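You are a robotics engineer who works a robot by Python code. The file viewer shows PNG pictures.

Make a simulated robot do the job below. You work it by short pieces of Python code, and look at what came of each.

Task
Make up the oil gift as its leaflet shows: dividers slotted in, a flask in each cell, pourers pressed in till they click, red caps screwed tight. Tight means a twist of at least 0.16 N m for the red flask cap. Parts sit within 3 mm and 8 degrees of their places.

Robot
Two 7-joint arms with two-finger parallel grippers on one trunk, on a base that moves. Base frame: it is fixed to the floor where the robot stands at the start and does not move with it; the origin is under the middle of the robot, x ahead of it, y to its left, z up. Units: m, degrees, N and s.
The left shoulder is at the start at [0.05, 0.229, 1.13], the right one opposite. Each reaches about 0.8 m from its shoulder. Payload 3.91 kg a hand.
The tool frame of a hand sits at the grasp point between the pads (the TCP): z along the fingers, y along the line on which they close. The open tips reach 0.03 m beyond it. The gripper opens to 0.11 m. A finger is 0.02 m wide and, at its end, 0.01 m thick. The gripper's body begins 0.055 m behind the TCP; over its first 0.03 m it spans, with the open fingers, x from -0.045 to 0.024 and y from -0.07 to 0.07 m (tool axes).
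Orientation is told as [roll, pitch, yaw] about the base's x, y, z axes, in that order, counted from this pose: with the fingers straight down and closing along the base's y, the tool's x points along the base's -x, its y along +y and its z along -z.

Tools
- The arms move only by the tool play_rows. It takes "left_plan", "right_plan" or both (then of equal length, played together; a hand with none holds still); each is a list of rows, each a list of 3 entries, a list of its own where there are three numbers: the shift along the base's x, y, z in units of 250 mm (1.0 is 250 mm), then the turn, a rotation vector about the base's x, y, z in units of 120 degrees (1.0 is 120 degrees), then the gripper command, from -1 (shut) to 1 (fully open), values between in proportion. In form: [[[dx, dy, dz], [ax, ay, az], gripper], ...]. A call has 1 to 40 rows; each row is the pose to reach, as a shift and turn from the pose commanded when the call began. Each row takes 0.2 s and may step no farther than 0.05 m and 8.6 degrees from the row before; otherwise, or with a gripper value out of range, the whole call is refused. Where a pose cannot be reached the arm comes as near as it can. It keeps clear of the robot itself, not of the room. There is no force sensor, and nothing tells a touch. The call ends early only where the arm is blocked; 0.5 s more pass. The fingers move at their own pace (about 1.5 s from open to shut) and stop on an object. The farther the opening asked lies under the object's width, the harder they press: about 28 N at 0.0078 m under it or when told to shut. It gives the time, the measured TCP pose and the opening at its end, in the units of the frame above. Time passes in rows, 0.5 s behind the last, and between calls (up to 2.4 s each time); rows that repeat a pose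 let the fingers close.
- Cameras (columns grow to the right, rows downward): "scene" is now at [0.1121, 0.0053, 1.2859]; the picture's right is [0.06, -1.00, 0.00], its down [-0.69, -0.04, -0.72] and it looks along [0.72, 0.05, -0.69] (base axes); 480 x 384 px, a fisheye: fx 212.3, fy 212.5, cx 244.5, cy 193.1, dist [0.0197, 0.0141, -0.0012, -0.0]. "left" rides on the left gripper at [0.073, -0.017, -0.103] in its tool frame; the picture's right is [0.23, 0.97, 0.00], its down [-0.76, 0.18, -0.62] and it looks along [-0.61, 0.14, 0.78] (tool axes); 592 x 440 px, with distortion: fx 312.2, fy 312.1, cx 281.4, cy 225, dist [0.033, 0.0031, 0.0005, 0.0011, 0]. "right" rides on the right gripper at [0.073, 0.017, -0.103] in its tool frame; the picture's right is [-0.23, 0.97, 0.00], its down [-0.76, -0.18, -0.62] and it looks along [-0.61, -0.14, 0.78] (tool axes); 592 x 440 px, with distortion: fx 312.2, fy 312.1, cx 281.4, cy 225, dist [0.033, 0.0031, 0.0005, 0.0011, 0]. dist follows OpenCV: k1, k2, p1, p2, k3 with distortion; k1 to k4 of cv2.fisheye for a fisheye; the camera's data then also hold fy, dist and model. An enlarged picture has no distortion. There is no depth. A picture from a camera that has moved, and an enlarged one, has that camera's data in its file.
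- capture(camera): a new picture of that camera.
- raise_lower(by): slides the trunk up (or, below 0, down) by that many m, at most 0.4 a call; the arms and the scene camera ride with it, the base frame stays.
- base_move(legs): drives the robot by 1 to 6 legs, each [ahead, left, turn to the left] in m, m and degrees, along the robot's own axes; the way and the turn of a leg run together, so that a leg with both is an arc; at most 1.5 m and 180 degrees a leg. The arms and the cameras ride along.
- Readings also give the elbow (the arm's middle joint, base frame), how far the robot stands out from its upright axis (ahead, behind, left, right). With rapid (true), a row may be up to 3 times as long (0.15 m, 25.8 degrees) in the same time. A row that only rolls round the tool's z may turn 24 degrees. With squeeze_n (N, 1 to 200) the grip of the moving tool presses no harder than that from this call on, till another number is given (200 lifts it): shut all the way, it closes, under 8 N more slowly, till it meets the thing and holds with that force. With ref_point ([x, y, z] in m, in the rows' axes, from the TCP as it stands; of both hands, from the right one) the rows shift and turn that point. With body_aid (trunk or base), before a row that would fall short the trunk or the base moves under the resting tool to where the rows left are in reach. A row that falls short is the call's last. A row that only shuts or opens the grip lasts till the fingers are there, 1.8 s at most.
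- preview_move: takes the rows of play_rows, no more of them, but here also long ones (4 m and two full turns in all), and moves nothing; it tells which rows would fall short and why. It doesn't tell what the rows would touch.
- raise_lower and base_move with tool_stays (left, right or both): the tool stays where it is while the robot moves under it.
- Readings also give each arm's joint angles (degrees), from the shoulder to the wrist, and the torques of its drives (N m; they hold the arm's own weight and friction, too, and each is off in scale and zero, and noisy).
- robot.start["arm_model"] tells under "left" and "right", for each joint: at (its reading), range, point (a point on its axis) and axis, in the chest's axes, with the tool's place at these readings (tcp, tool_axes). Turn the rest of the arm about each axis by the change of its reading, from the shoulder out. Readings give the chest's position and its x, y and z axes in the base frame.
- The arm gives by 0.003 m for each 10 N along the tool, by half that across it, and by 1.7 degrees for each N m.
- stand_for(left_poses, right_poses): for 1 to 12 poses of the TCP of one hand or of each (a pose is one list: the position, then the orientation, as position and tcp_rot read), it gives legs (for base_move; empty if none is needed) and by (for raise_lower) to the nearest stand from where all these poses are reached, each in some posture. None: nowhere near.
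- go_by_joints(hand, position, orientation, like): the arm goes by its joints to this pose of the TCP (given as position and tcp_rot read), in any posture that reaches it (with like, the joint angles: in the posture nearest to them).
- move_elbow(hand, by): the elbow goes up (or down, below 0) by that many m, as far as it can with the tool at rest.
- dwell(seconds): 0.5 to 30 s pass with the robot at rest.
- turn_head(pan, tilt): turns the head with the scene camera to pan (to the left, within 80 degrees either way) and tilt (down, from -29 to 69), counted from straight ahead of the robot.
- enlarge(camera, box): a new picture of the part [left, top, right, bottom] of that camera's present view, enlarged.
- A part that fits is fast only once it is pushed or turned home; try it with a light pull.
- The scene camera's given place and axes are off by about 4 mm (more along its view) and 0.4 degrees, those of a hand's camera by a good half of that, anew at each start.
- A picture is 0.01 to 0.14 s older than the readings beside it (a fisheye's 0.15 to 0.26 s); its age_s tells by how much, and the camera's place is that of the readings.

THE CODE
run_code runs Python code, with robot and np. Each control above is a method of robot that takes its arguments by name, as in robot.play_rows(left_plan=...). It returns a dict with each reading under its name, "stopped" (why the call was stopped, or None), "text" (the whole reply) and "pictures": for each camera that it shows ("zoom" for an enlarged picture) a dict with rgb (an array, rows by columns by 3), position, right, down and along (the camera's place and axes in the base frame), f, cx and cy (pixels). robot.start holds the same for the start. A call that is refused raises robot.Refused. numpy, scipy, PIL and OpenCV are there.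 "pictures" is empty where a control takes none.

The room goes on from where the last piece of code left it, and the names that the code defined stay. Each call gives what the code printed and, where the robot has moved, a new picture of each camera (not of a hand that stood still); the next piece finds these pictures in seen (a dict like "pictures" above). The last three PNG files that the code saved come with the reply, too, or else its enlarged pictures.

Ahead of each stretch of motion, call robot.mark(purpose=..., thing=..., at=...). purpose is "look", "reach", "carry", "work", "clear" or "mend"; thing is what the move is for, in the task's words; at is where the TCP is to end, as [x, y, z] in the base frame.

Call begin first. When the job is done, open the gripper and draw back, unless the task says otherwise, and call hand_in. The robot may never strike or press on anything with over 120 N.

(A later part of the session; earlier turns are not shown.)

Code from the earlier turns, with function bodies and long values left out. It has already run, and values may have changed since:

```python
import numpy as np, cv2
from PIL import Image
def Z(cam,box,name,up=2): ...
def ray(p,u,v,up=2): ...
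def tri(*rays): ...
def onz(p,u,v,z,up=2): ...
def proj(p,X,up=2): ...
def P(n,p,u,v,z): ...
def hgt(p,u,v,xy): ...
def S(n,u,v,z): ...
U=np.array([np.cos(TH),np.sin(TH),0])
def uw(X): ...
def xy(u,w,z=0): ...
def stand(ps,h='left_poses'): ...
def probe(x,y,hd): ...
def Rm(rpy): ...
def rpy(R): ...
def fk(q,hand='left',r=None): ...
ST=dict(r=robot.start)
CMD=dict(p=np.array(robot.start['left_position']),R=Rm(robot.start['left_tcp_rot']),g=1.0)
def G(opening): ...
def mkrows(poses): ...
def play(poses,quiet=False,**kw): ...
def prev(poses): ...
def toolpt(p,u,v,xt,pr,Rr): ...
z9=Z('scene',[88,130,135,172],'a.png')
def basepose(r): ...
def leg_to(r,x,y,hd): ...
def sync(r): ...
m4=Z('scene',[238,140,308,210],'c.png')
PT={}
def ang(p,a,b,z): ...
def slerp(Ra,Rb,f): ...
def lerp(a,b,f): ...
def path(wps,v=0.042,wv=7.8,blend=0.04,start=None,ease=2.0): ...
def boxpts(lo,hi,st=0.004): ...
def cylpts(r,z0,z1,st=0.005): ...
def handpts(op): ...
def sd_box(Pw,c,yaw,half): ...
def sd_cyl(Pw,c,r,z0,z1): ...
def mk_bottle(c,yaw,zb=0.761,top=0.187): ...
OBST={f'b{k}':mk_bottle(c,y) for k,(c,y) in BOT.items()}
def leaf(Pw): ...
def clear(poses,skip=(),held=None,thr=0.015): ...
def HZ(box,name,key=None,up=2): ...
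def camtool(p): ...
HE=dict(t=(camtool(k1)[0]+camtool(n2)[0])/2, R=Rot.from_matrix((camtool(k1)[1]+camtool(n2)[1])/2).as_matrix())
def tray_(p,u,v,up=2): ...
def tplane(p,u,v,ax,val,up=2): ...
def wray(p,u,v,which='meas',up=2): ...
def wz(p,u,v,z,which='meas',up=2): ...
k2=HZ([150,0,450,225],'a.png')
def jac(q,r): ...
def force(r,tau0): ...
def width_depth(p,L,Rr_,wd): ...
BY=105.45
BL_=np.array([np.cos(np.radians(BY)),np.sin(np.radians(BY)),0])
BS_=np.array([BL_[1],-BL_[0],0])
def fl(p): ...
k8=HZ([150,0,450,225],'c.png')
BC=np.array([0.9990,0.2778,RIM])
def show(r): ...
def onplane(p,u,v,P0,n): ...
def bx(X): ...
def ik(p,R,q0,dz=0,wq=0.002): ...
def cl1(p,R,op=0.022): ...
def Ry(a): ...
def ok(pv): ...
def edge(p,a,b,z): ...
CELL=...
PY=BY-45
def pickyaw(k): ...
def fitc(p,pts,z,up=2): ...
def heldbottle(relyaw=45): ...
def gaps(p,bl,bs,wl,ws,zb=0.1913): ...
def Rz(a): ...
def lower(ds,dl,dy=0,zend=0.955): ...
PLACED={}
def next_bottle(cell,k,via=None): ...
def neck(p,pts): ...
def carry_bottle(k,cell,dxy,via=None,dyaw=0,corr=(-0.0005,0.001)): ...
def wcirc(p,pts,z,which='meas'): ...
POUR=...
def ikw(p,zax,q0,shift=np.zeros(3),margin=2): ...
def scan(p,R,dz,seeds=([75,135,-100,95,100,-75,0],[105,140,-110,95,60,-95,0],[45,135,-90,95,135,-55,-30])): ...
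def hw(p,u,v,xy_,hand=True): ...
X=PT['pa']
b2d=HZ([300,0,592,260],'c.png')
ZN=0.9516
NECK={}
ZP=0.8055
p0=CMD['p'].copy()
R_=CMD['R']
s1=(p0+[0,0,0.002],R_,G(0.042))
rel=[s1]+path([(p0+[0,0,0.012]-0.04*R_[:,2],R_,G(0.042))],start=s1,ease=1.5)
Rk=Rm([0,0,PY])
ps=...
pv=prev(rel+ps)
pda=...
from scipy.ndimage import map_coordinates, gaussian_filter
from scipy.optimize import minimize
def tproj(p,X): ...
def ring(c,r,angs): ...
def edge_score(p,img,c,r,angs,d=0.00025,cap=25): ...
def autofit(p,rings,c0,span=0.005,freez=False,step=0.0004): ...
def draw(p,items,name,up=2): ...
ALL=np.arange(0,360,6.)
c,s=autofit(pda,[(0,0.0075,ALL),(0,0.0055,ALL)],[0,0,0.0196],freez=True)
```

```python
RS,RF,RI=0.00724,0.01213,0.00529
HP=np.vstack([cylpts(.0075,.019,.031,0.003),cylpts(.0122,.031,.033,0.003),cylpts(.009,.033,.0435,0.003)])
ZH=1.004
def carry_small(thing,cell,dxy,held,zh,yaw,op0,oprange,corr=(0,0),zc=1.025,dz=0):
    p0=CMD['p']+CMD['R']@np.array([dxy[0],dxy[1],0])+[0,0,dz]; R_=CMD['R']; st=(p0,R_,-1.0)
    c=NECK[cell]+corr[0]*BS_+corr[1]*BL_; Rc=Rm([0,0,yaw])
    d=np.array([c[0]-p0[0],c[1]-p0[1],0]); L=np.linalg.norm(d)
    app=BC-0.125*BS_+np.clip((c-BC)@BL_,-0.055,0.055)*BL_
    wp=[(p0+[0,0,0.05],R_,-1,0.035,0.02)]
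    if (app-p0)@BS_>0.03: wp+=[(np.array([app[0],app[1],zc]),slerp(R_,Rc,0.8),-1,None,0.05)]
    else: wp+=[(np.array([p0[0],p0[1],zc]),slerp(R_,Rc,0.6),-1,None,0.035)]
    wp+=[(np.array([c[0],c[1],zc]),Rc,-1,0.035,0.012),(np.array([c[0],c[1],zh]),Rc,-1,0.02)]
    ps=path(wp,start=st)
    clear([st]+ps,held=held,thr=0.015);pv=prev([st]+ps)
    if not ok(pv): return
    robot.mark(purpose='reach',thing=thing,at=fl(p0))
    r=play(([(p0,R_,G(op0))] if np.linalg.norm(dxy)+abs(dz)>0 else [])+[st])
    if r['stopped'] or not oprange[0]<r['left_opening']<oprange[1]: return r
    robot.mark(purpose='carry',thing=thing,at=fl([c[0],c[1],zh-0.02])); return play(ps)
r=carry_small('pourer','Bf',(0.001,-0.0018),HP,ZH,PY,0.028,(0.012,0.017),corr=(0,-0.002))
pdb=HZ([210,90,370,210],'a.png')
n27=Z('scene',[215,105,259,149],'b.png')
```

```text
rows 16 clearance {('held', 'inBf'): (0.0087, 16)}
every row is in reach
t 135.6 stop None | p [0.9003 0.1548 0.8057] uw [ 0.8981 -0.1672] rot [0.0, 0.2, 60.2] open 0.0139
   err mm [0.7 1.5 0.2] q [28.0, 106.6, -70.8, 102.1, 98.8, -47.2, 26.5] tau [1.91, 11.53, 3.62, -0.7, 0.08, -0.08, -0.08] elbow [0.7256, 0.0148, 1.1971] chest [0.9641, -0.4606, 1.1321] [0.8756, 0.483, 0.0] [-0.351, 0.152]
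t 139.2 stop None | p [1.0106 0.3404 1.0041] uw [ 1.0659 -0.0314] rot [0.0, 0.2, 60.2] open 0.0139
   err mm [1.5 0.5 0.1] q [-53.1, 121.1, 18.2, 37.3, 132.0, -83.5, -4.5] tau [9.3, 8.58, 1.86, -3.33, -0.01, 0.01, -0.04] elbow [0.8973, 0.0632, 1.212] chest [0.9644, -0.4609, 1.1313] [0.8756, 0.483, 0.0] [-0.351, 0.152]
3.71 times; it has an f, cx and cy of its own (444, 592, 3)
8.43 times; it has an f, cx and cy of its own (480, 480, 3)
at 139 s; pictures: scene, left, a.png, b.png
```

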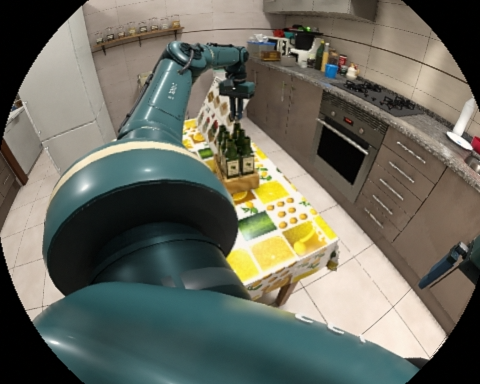

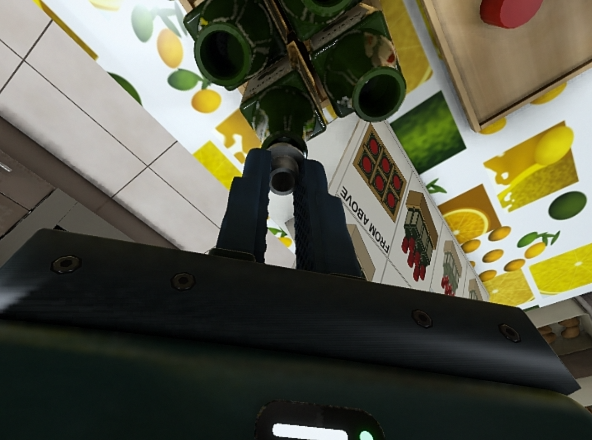

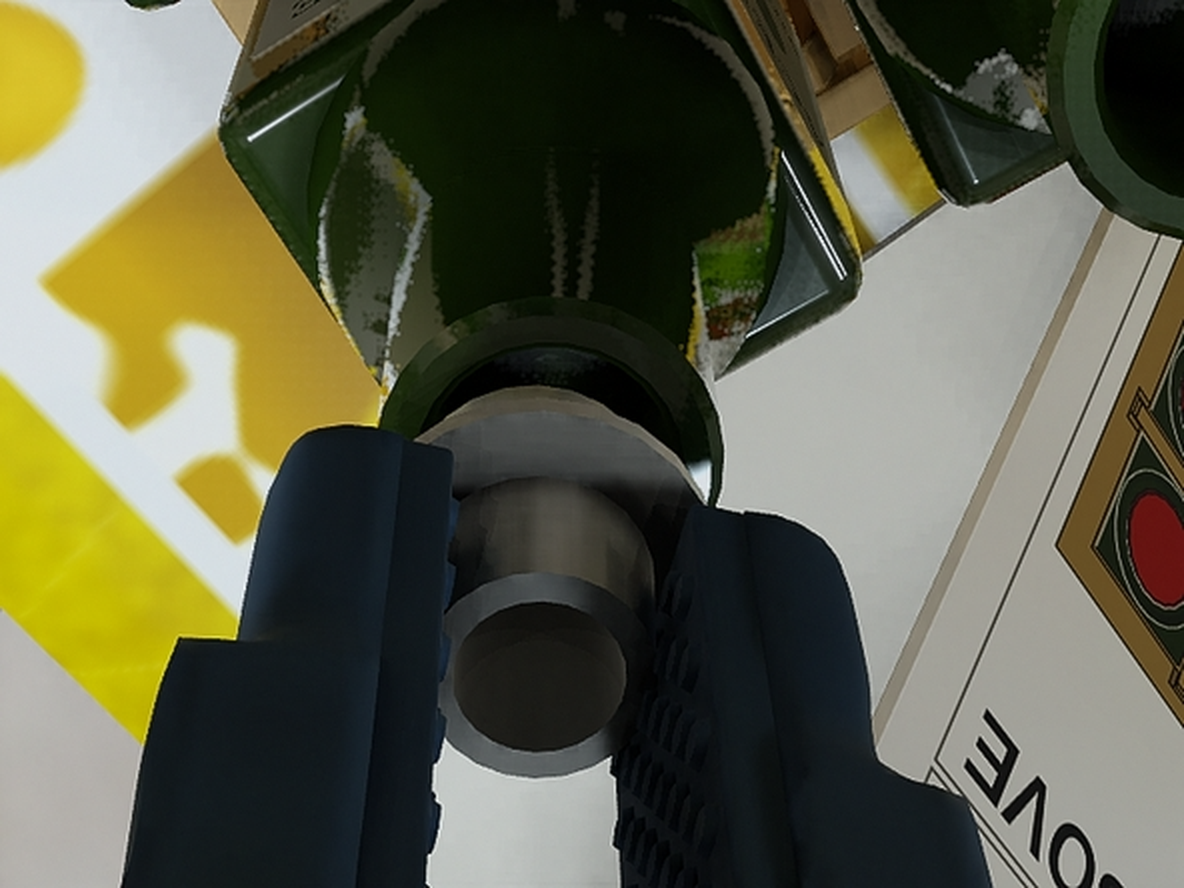

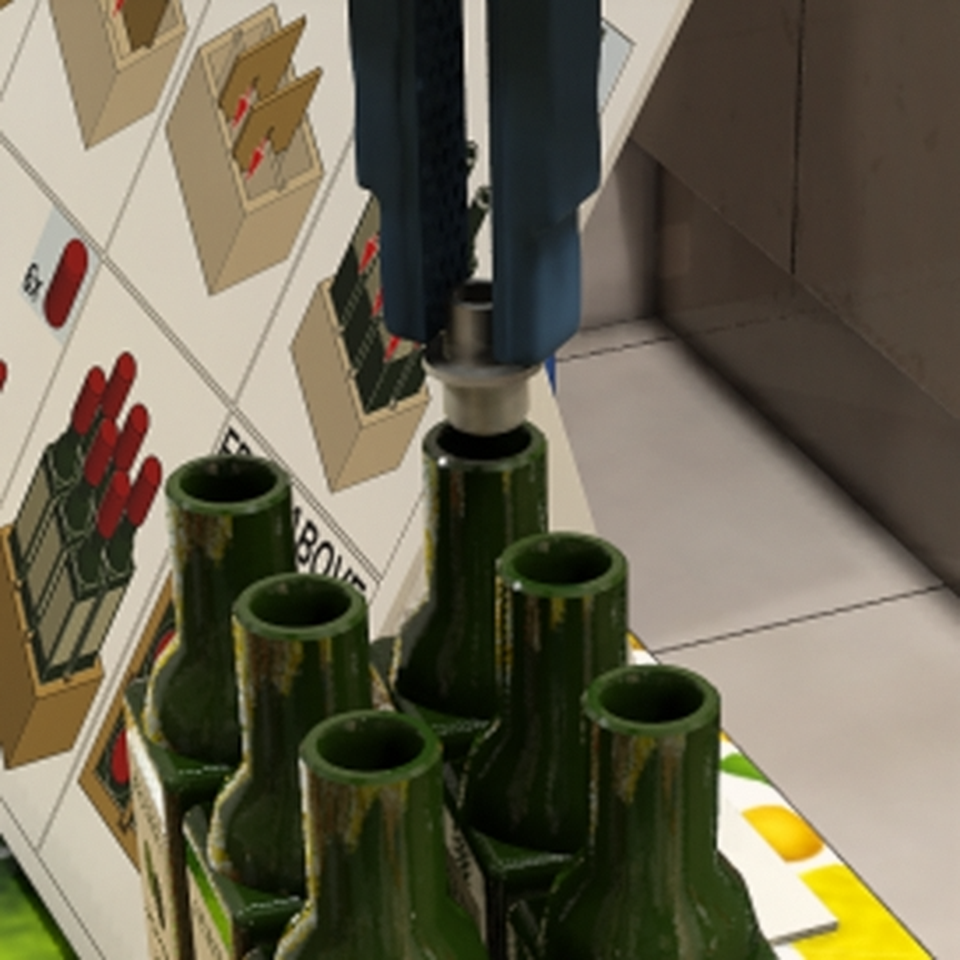

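```python
def pour_align(p,name='c.png'):
    zt=p['meas'][0][2]-ZN
    cp,s1=autofit(p,[(0,RI,ALL)],[0.0005,0,0.0200],span=0.004,freez=True)
    arc=np.arange(-70,71,4.)
    cn,s2=autofit(p,[(0,0.00976,arc),(0.0005,0.0127,np.arange(-80,81,4.))],[0,0,zt],span=0.005)
    draw(p,[(cp,RI,ALL,(255,0,0)),(cn,0.00976,arc,(255,255,0)),(cn+[0,0,0.0005],0.0127,arc,(0,255,255))],name)
    print('pourer',cp,s1,'neck',cn,s2,'offset mm',((cn-cp)[:2]*1000).round(1)); return cp,cn
cp,cn=pour_align(pdb)
print(fitc(pdb,[(424,425),(470,370),(548,343),(630,368),(690,450)],0.0525),fitc(pdb,[(454,677),(626,677),(540,602),(540,752)],0.0203))
# scene check
Xn=onz(n27,485,441,ZN); o,d=ray(n27,486,422); print('plug bottom',hgt(n27,486,422,Xn[:2])-Xn)
```

```text
pourer [ 0.0015 -0.0003  0.0195] 22.5 neck [-0.0002  0.0008  0.0525] 16.9 offset mm [-1.7  1.1]
(array([-0.0009,  0.0012,  0.0525]), 0.01018, 0.00013) (array([ 0.001 , -0.0002,  0.0203]), 0.00533, 1e-05)
plug bottom [ 0.0003 -0.      0.0041]
at 139 s; pictures: c.png
```

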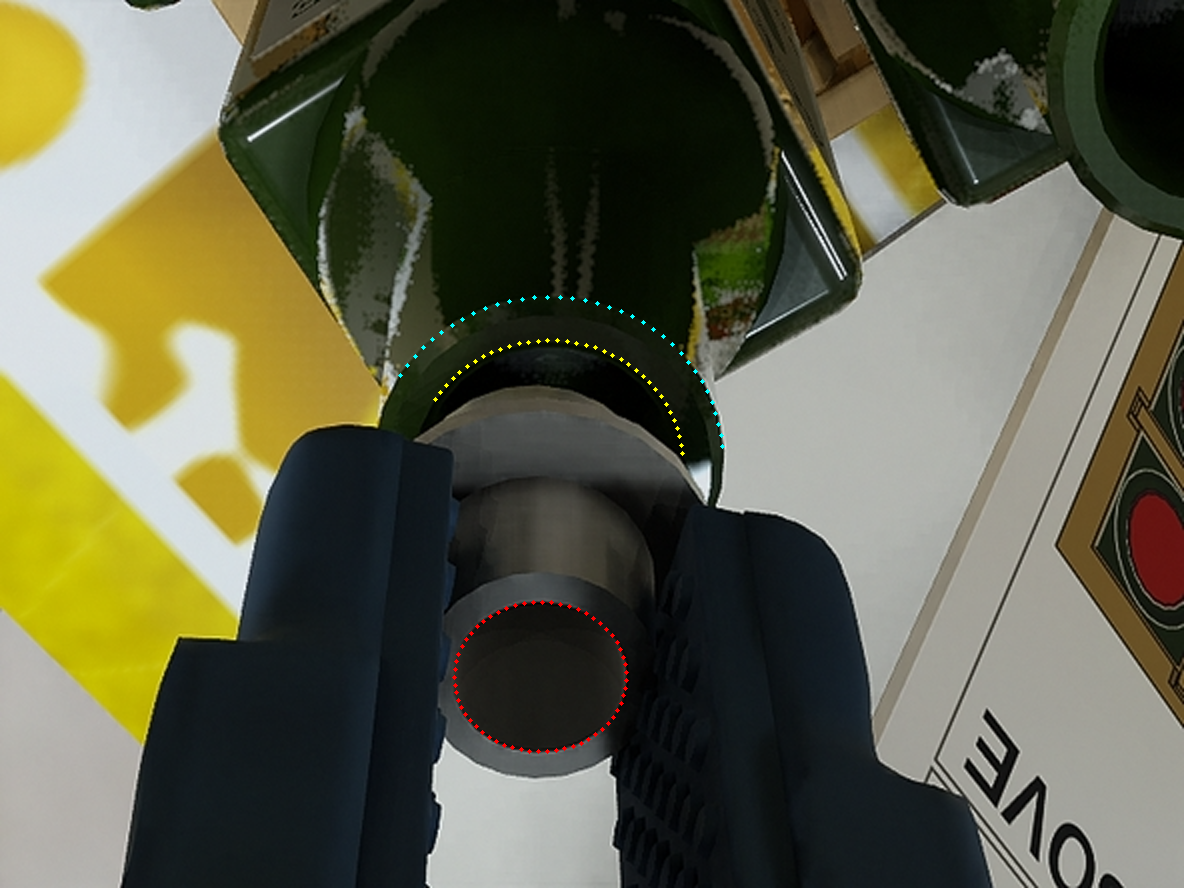

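```python
def joint(ph,ps_,cF,cn,pixF,pixN):
    P_,R_=ph['meas']; dirv=(cn-HE['t'])/(cn-HE['t'])[2]
    F_=P_+R_@cF; best=None
    for dz in np.arange(-0.008,0.008,0.0001):
        n=cn+dirv*dz; e=(proj(ps_,P_+R_@n)-proj(ps_,F_))-(np.array(pixN)-np.array(pixF))
        if best is None or np.linalg.norm(e)<best[0]: best=(np.linalg.norm(e),n,e)
    n=best[1]; print('neck in tool',n,'pixel residual',best[2].round(1),'offset mm',((n-cF)*1000).round(1),'neck world',bx(P_+R_@n)); return n
n=joint(pdb,n27,cp+[0,0,0.012],cn,(483.5,365),(485,441))
Image.fromarray(n27['rgb'][130:260,180:310]).resize((910,910),Image.BICUBIC).save('a.png')
```

```text
neck in tool [0.0021 0.0002 0.0476] pixel residual [-3.6  0.7] offset mm [ 0.6  0.6 16.1] neck world [0.0261 0.0558 0.9565]
at 139 s; pictures: a.png
```

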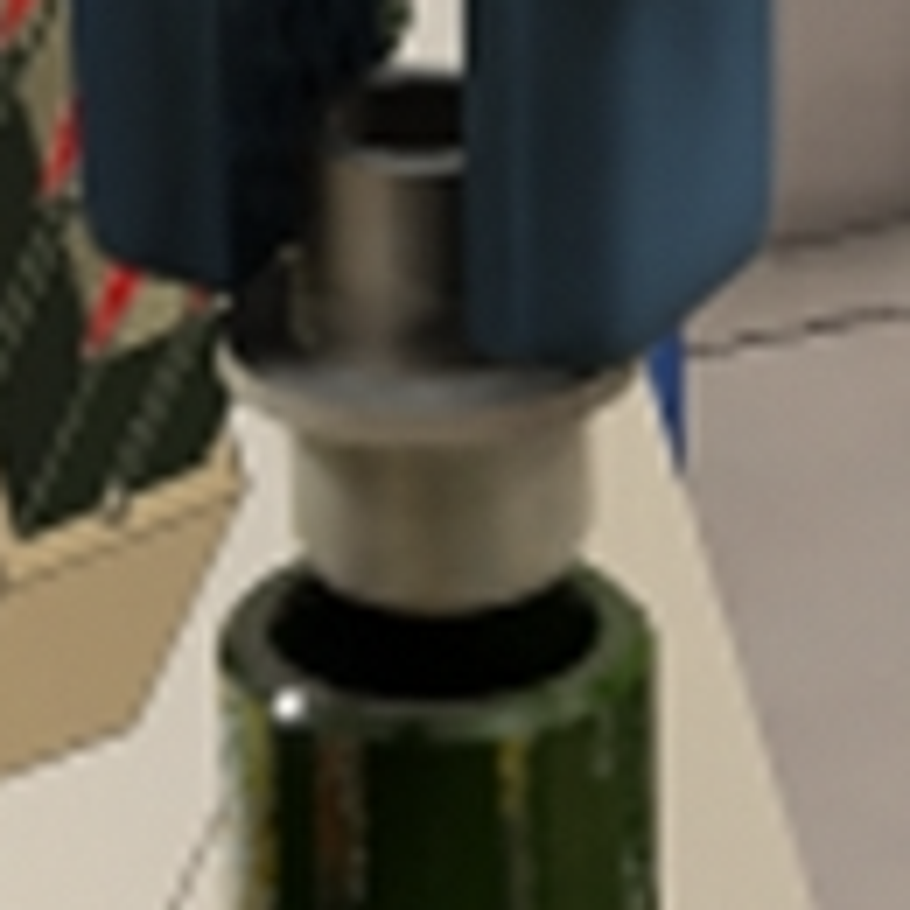

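```python
n=joint(pdb,n27,cp+[0,0,0.012],cn,(484.3,353),(484.5,441.4))
```

```text
neck in tool [0.0006 0.0006 0.0508] pixel residual [-0.2 -0.1] offset mm [-0.9  0.9 19.3] neck world [0.0269 0.0571 0.9533]
at 139 s; pictures: none, as the robot has not moved
```

```python
tau0=r['left_joint torques']; z0=r['left_position'][2]; zc0=CMD['p'][2]
p1=CMD['p']+CMD['R']@np.array([-0.0009,0.0009,0.002]); p2=p1.copy(); p2[2]=zc0-0.017; p3=p1.copy(); p3[2]=zc0-0.026
ps=path([(p1,CMD['R'],-1,0.003,0),(p2,CMD['R'],-1,0.005,0),(p3,CMD['R'],-1,0.004)],ease=1)
assert ok(prev(ps+[(p3-[0,0,0.012],CMD['R'],-1)]))
robot.mark(purpose='work',thing='pourer',at=fl(p2))
r=play(ps); print('force',force(r,tau0),'travel',z0-r['left_position'][2])
pdc=HZ([210,90,370,210],'a.png')
def SZ(X,name,half=22,up=2):
    s=robot.capture(camera='scene')['pictures']['scene']; u,v=proj(s,X,up=1)
    return Z('scene',[int(u-half),int(v-half),int(u+half),int(v+half)],name,up)
n28=SZ(NECK['Bf'],'b.png',16)
```

```text
every row is in reach
t 141.1 stop None | p [1.0106 0.3412 0.9871] uw [ 1.0662 -0.0306] rot [0.2, -0.2, 60.3] open 0.0139
   err mm [1.8 0.1 9.1] q [-55.7, 120.5, 19.1, 37.7, 132.2, -81.0, -4.5] tau [2.77, 4.0, 0.65, 0.36, 0.55, -0.01, -0.06] elbow [0.8978, 0.0627, 1.2087] chest [0.9627, -0.4631, 1.132] [0.8756, 0.4831, 0.0013] [-0.351, 0.152]
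force [  1.9  -0.9 -17.9] travel 0.017000000000000015
3.71 times; it has an f, cx and cy of its own (444, 592, 3)
8.43 times; it has an f, cx and cy of its own (480, 480, 3)
at 141 s; pictures: scene, left, a.png, b.png
```

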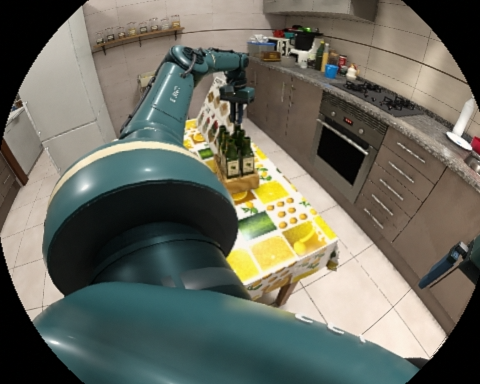

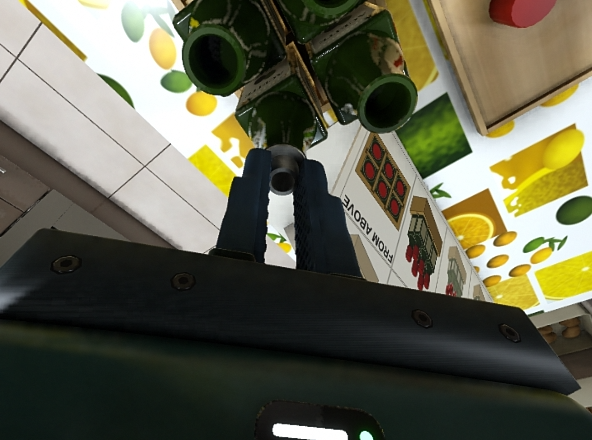

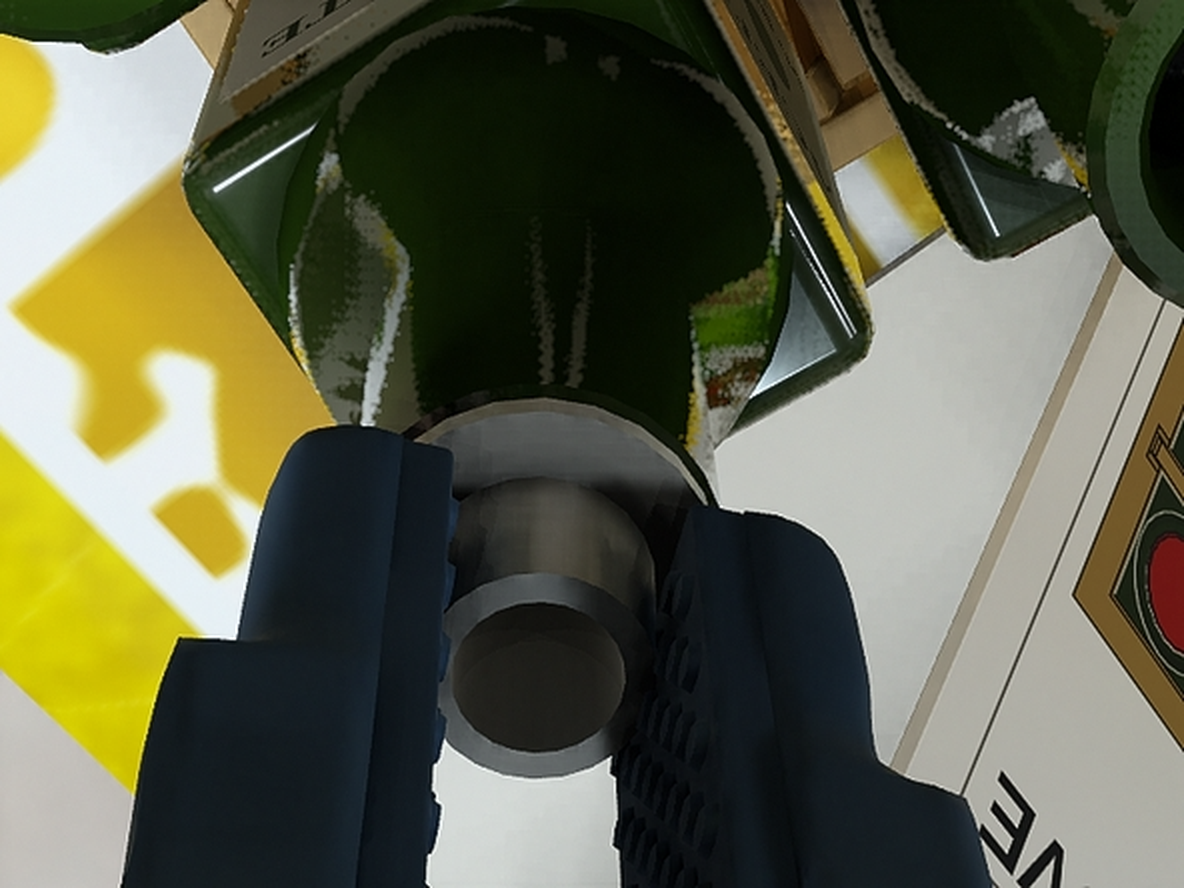

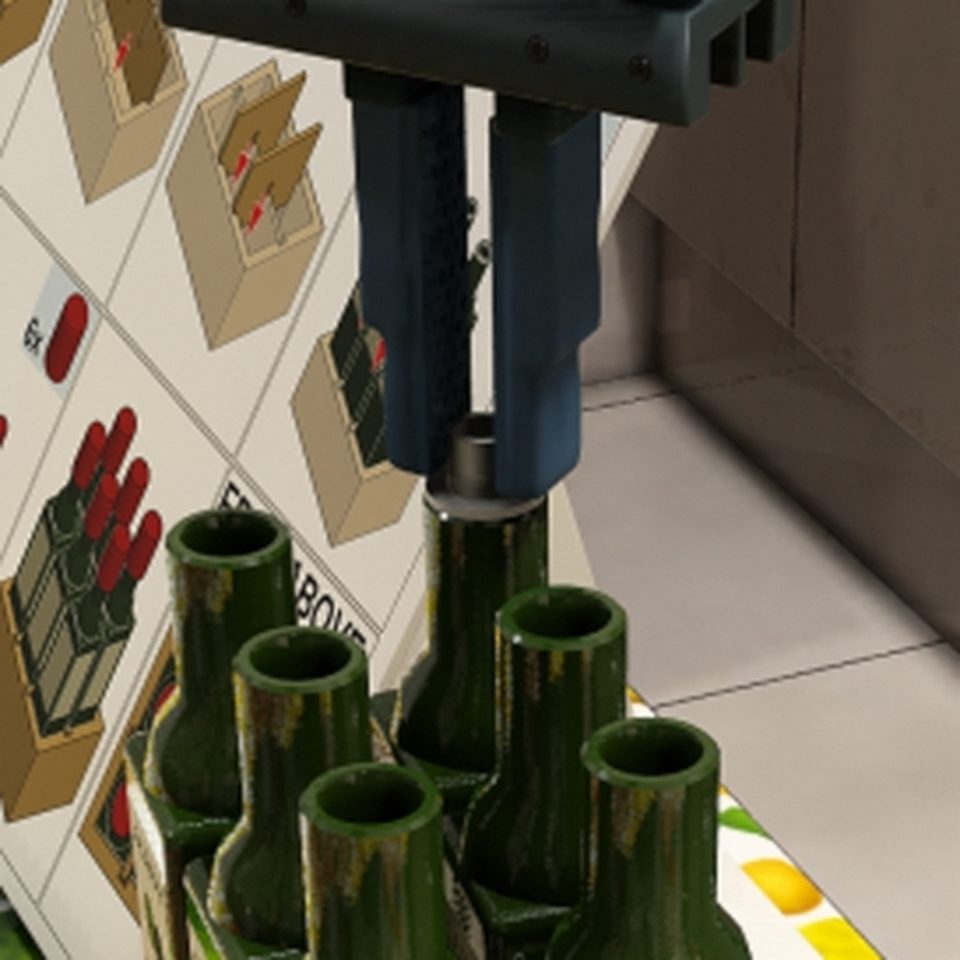

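```python
p4=CMD['p'].copy(); p4[2]=zc0-0.017+0.005
robot.mark(purpose='work',thing='pourer',at=fl(p4))
r=play(path([(p4,CMD['R'],-1,0.005)],ease=1)); print('force',force(r,tau0),'travel',z0-r['left_position'][2])
pdd=HZ([210,90,370,210],'a.png')
n29=SZ(NECK['Bf'],'b.png',16)
```

```text
t 142.2 stop None | p [1.0097 0.3427 0.9891] uw [ 1.0659 -0.0289] rot [0.0, 0.3, 60.4] open 0.0139
   err mm [ 0.9  1.6 -2.9] q [-55.4, 120.6, 19.3, 36.9, 132.2, -82.2, -4.8] tau [10.27, 9.68, 2.68, -4.57, 0.07, -0.13, -0.09] elbow [0.8968, 0.0654, 1.2098] chest [0.9644, -0.4597, 1.1318] [0.8756, 0.483, -0.0004] [-0.351, 0.152]
force [-0.  -0.6  3.9] travel 0.015000000000000013
3.71 times; it has an f, cx and cy of its own (444, 592, 3)
8.43 times; it has an f, cx and cy of its own (480, 480, 3)
at 142 s; pictures: scene, left, a.png, b.png
```

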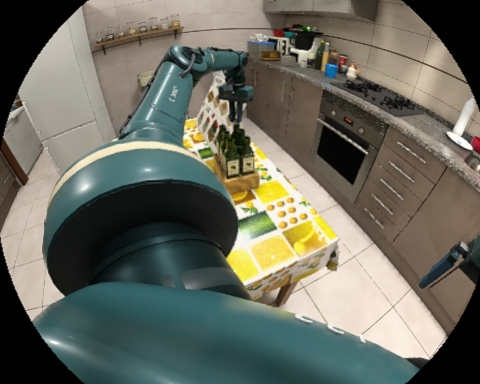

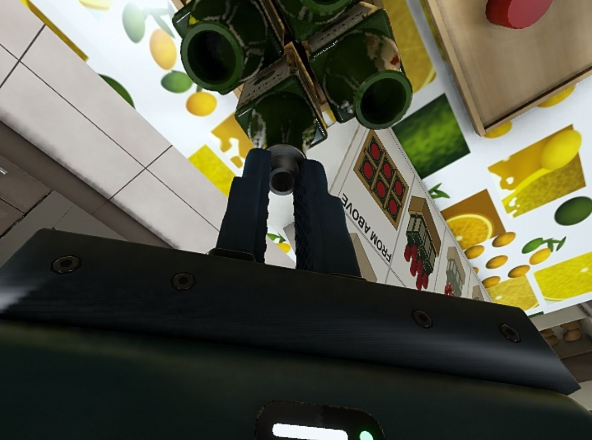

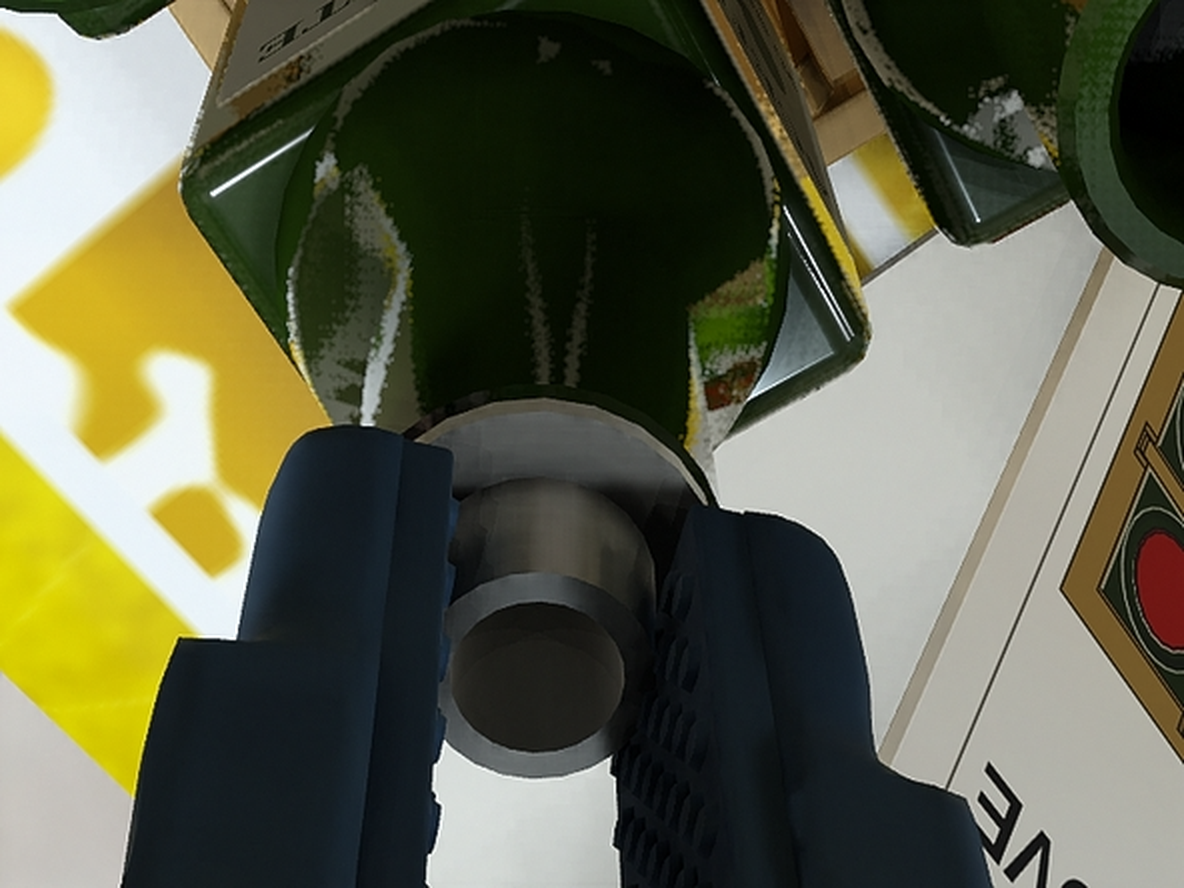

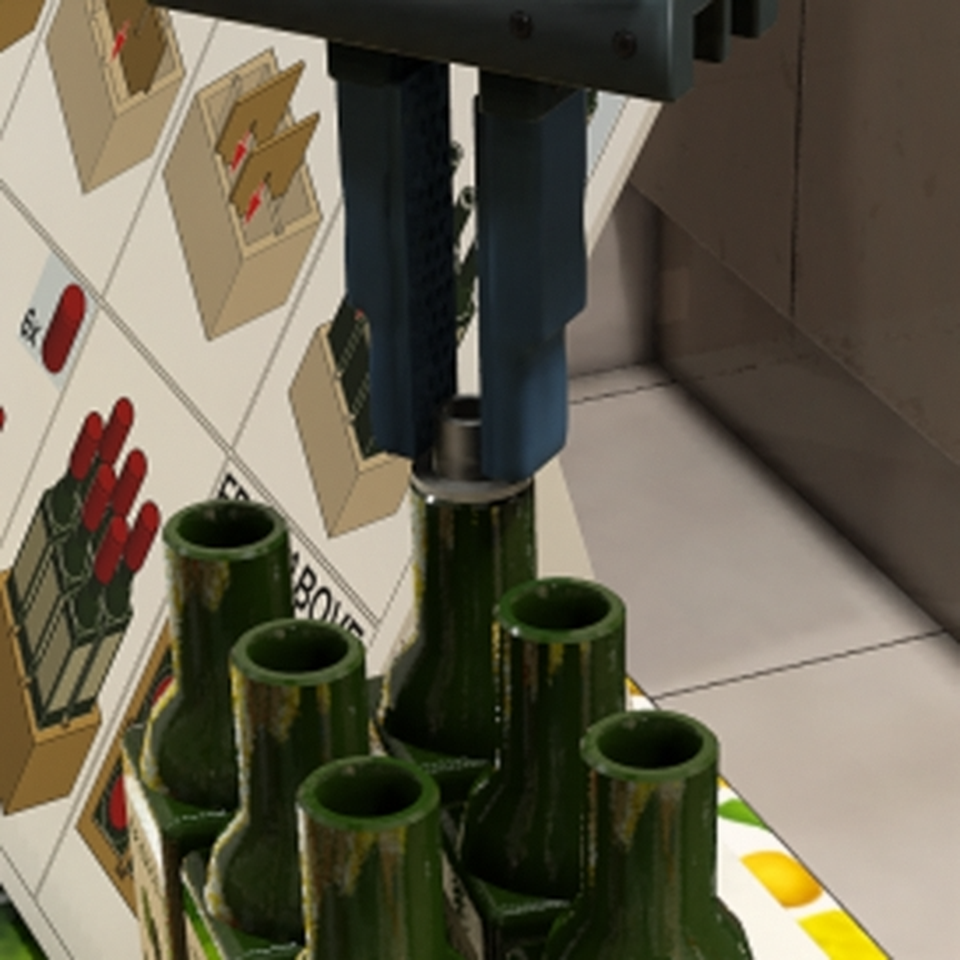

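```python
ZN=0.9525
def next_small(thing_prev,thing,c,zg,yaw,op,setdown=0.0035,shift=(0,0),op_rel=0.03,zup=1.012,extra=None):
    p0=CMD['p']+shift[0]*BS_+shift[1]*BL_-np.array([0,0,setdown]);R_=CMD['R']
    s1=(p0,R_,G(op_rel))
    rel=([(p0,R_,CMD['g'])] if setdown else [])+[s1]+path([(np.array([p0[0],p0[1],zup]),R_,G(op_rel))],start=s1,ease=1.2)
    Rk=Rm([0,0,yaw])
    app=BC-0.125*BS_+np.clip((p0-BC)@BL_,-0.055,0.055)*BL_
    wp=[]
    if (app-c)@BS_>0.03:
        wp+=[(np.array([app[0],app[1],zup+0.012]),slerp(R_,Rk,0.3),G(op),None,0.05)]+(extra or [])
    else: wp+=[(np.array([c[0],c[1],zup+0.012]),slerp(R_,Rk,0.6),G(op),None,0.035)]
    wp+=[(np.array([c[0],c[1],zg+0.06]),Rk,G(op),None,0.025),(np.array([c[0],c[1],zg]),Rk,G(op),0.025)]
    ps=path(wp,start=rel[-1])
    sv=dict(CMD); CMD.update(p=rel[-1][0],R=rel[-1][1],g=rel[-1][2]); clear(ps,thr=0.015); CMD.update(sv)
    pv=prev(rel+ps)
    if not ok(pv): return None
    robot.mark(purpose='clear',thing=thing_prev,at=fl(rel[-1][0])); r=play(rel,quiet=True)
    if r['stopped']: return r
    robot.mark(purpose='reach',thing=thing,at=fl(ps[-1][0])); return play(ps)
def pour_pick_fit(name='a.png'):
    p=HZ([210,90,370,210],name); zt=p['meas'][0][2]-0.785
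    c,s=autofit(p,[(0,RI,ALL),(0,RS,ALL),(0.012,RF,np.arange(-120,121,6.))],[0,0,zt],span=0.006,freez=True)
    draw(p,[(c,RI,ALL,(255,0,0)),(c,RS,ALL,(255,0,0)),(c+[0,0,0.012],RF,np.arange(-120,121,6.),(255,255,0))],name)
    print('pourer in tool',c,s,'expected z',round(zt,4)); return c
def mk_top(c,r_,z1): return lambda Pw: sd_cyl(Pw,c,r_,0.95,z1)
OBST['topBf']=mk_top(NECK['Bf'],0.0122,0.967)
r=next_small('pourer','pourer',POUR['c'],ZP,75,0.034,shift=(0.001,-0.001))
c=pour_pick_fit()
n30=SZ(NECK['Bf'],'b.png',16)
```

```text
rows 16 clearance {('fing', 'topBf'): (0.0145, 1)}
every row is in reach
t 147.6 stop None | p [0.709  0.0756 0.8064] uw [ 0.6912 -0.1751] rot [0.1, 0.0, 75.2] open 0.0339
   err mm [0.8 1.8 0.9] q [41.7, 127.5, -108.8, 108.6, 112.7, -28.4, 8.1] tau [-4.27, 8.86, 2.31, -1.53, 0.05, -0.15, -0.02] elbow [0.6701, -0.0672, 1.2547] chest [0.9659, -0.4617, 1.1308] [0.8756, 0.483, 0.0] [-0.351, 0.152]
3.71 times; it has an f, cx and cy of its own (444, 592, 3)
pourer in tool [ 0.0045 -0.0006  0.0202] 22.8 expected z 0.0214
8.43 times; it has an f, cx and cy of its own (480, 480, 3)
at 148 s; pictures: scene, left, a.png, b.png
```

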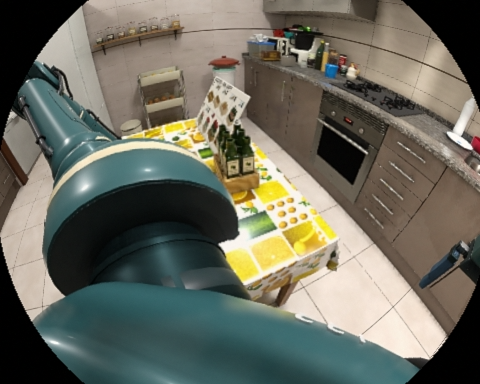

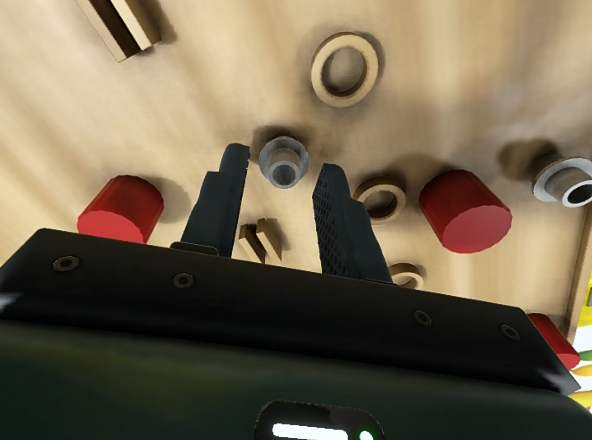

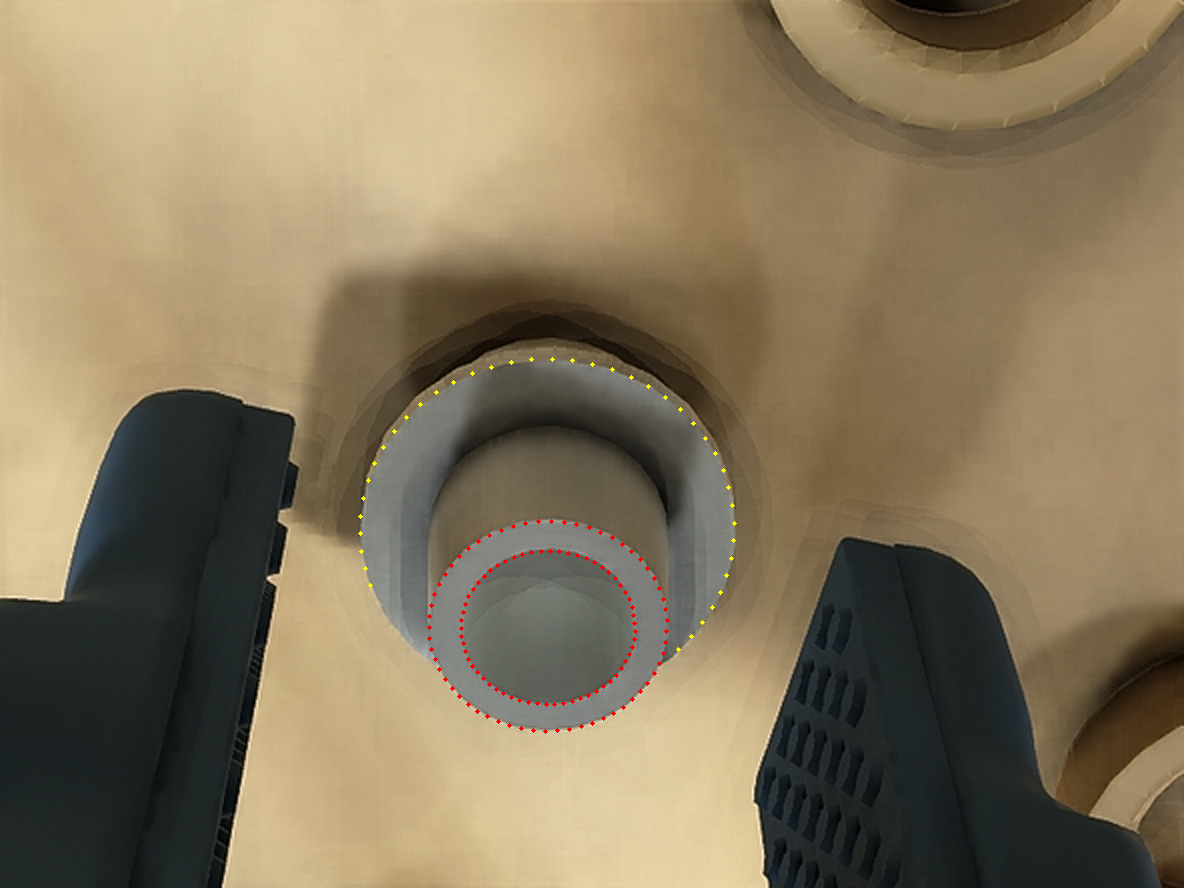

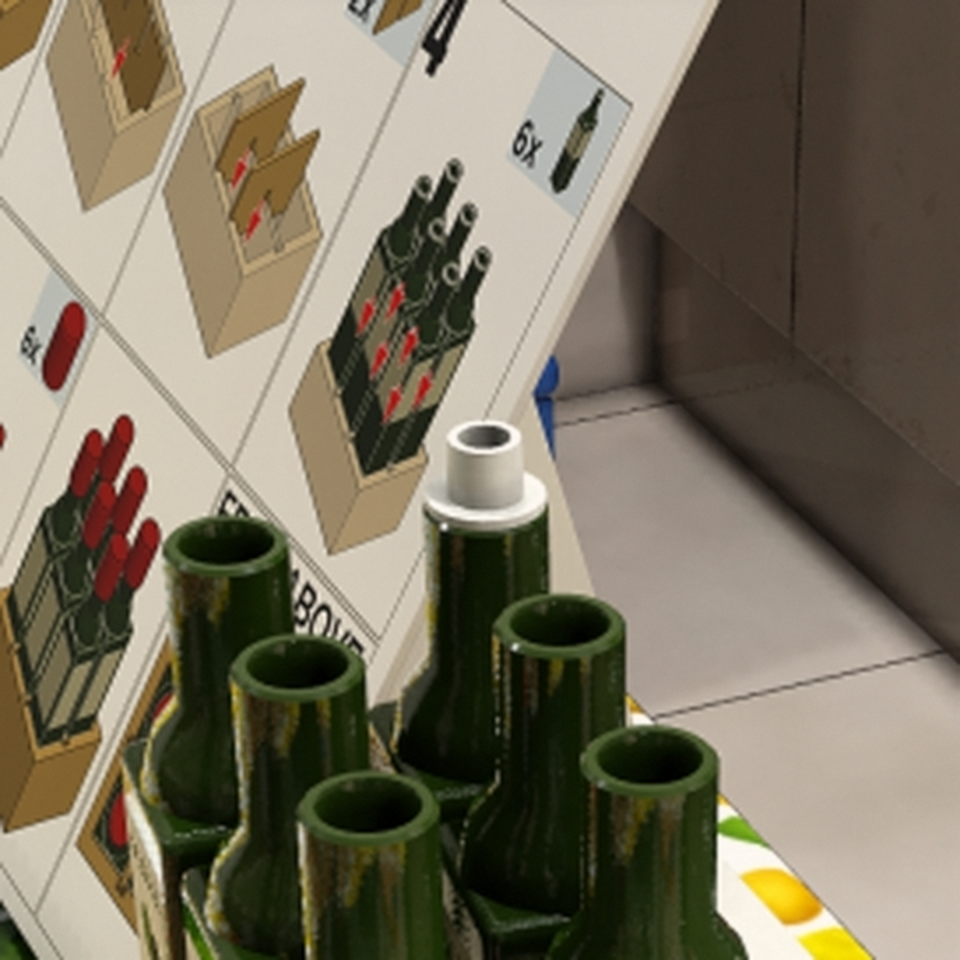

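```python
r=carry_small('pourer','Ff',(c[0]-0.001,c[1]+0.0003),HP,ZH,PY,0.028,(0.012,0.017),corr=(0,-0.002),dz=-(c[2]-0.020))
ph=HZ([210,90,370,210],'a.png'); cp,cn=pour_align(ph,'a.png')
ns=SZ(NECK['Ff']+[0,0,0.01],'b.png',12)
```

```text
rows 16 clearance {('held', 'inFf'): (0.0087, 16)}
every row is in reach
t 148.3 stop None | p [0.7084 0.0726 0.805 ] uw [ 0.6896 -0.1777] rot [0.1, -0.1, 75.2] open 0.014
   err mm [ 0.8  2.3 -0.3] q [41.6, 127.7, -109.3, 109.0, 112.4, -27.8, 8.3] tau [-4.22, 9.65, 1.91, -1.17, 0.09, -0.15, -0.08] elbow [0.6688, -0.0678, 1.2561] chest [0.9659, -0.4616, 1.1308] [0.8756, 0.483, 0.0] [-0.351, 0.152]
t 151.8 stop None | p [0.9595 0.3248 1.0012] uw [ 1.0126 -0.0283] rot [-0.3, 0.3, 60.7] open 0.014
   err mm [ 2.1  0.5 -2.8] q [-34.5, 111.4, 11.5, 50.6, 119.6, -83.4, -0.8] tau [6.99, 11.96, 3.28, -2.2, -0.03, 0.0, -0.07] elbow [0.8297, 0.0519, 1.2152] chest [0.9652, -0.4604, 1.1325] [0.8756, 0.483, -0.0001] [-0.351, 0.152]
3.71 times; it has an f, cx and cy of its own (444, 592, 3)
pourer [ 0.0016 -0.0005  0.0199] 23.3 neck [0.0014 0.0011 0.0487] 20.5 offset mm [-0.3  1.6]
8.43 times; it has an f, cx and cy of its own (480, 480, 3)
at 152 s; pictures: scene, left, a.png, b.png
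```

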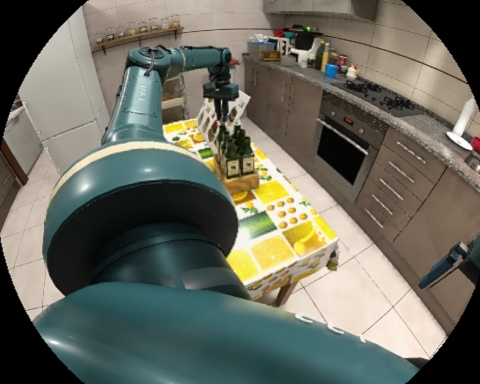

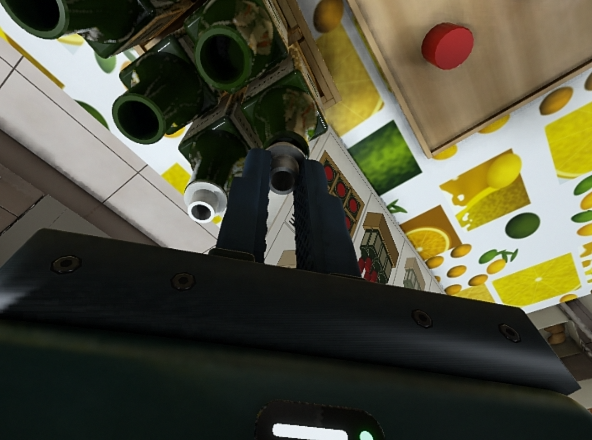

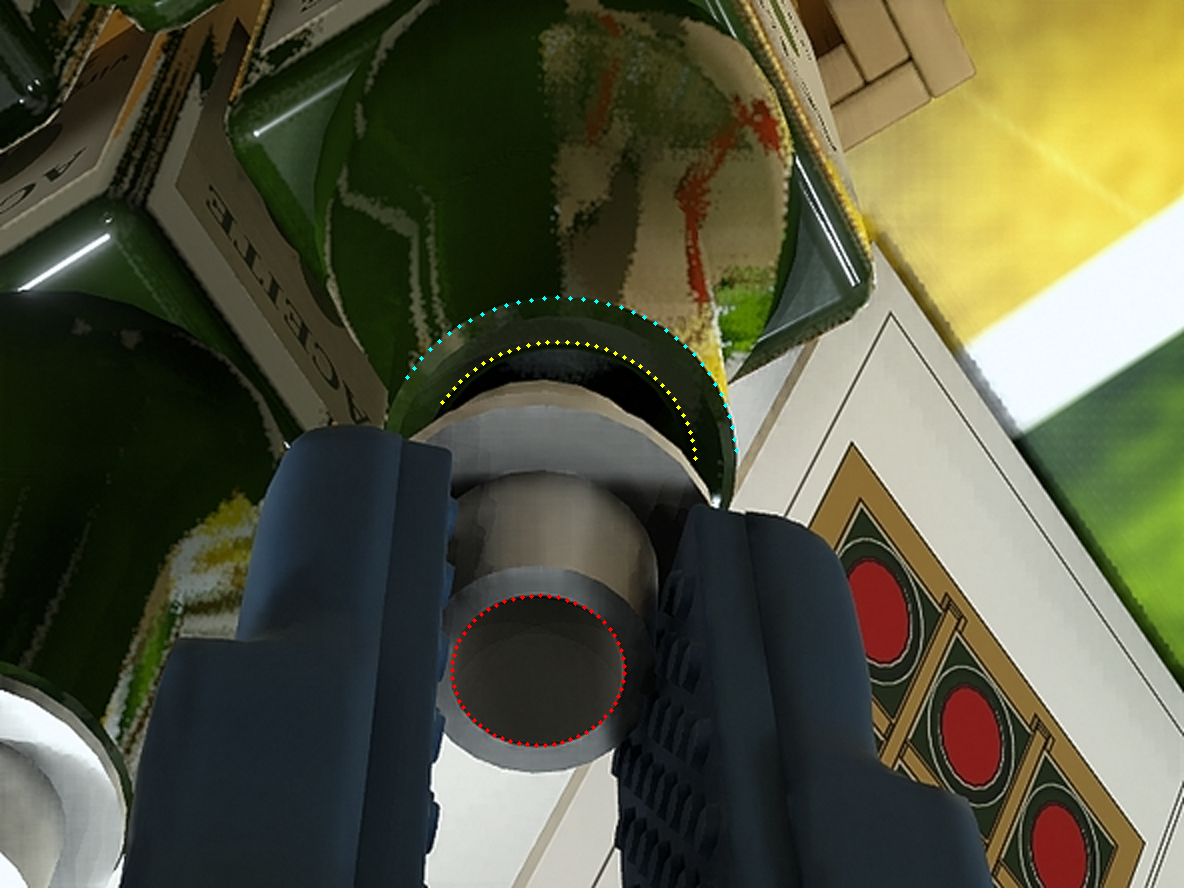

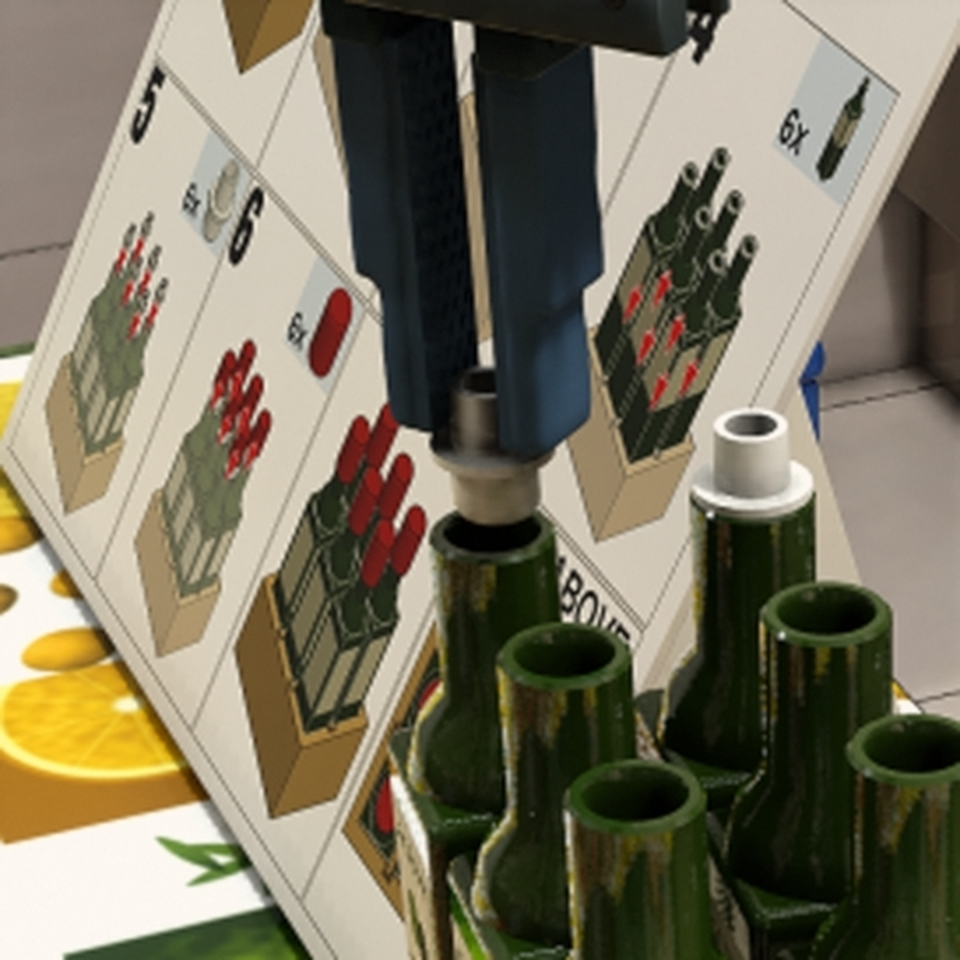

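```python
def press_pull(cp,n,over=0.010):
    r=ST['r']; tau0=r['left_joint torques']; z0=r['left_position'][2]; zc0=CMD['p'][2]
    tr=n[2]-cp[2]-0.0142
    p1=CMD['p']+CMD['R']@np.array([n[0]-cp[0],n[1]-cp[1],0.002]); p2=p1.copy(); p2[2]=zc0-tr; p3=p1.copy(); p3[2]=zc0-tr-over; p4=p1.copy(); p4[2]=zc0-tr+0.006
    ps=path([(p1,CMD['R'],-1,0.003,0),(p2,CMD['R'],-1,0.005,0),(p3,CMD['R'],-1,0.004)],ease=1)
    assert ok(prev(ps))
    robot.mark(purpose='work',thing='pourer',at=fl(p2))
    r=play(ps); trav=z0-r['left_position'][2]; print('press force',force(r,tau0),'travel',round(trav,4),'expected',round(tr,4))
    a=HZ([210,90,370,210],'a.png',up=1)
    if r['stopped'] or trav<tr-0.0035: print('NOT HOME'); return r
    robot.mark(purpose='work',thing='pourer',at=fl(p4))
    r=play(path([(p4,CMD['R'],-1,0.006)],ease=1)); print('pull force',force(r,tau0),'rise',round(trav-(z0-r['left_position'][2]),4))
    b=HZ([210,90,370,210],'a.png',up=1)
    Image.fromarray(np.hstack([a['rgb'],b['rgb']])).save('a.png')
    return r
n=joint(ph,ns,cp+[0,0,0.012],cn,(493,441),(492.5,531))
r=press_pull(cp,n)
ns2=SZ(NECK['Ff']+[0,0,0.01],'b.png',12)
```

```text
neck in tool [-0.0001  0.0015  0.0519] pixel residual [ 3.6 -0.9] offset mm [-1.8  2.  20. ] neck world [-0.0265  0.0566  0.9493]
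every row is in reach
t 153.6 stop None | p [0.9595 0.3268 0.9868] uw [ 1.0133 -0.0264] rot [-0.2, -0.1, 60.5] open 0.014
   err mm [ 2.9 -0.1 10.6] q [-37.1, 110.7, 12.4, 50.7, 119.9, -81.1, -0.9] tau [1.57, 5.58, 0.34, 0.62, 0.4, 0.31, -0.03] elbow [0.8302, 0.0585, 1.2125] chest [0.9637, -0.4611, 1.1318] [0.8755, 0.4832, 0.0012] [-0.351, 0.152]
press force [  2.5   0.6 -18.3] travel 0.0144 expected 0.0178
3.71 times; it has an f, cx and cy of its own (444, 592, 3)
t 154.8 stop None | p [0.9567 0.3272 0.9902] uw [ 1.0108 -0.025 ] rot [-0.3, 0.2, 60.7] open 0.014
   err mm [ 0.1  0.3 -2. ] q [-36.0, 110.7, 12.2, 50.3, 119.6, -82.4, -1.3] tau [7.4, 14.52, 4.45, -3.42, 0.1, -0.19, -0.13] elbow [0.8282, 0.0559, 1.212] chest [0.9647, -0.4611, 1.1321] [0.8756, 0.483, -0.0003] [-0.351, 0.152]
pull force [-0.  -0.8  5.1] rise 0.0034
3.71 times; it has an f, cx and cy of its own (444, 592, 3)
8.43 times; it has an f, cx and cy of its own (480, 480, 3)
at 155 s; pictures: scene, left, a.png, b.png
```

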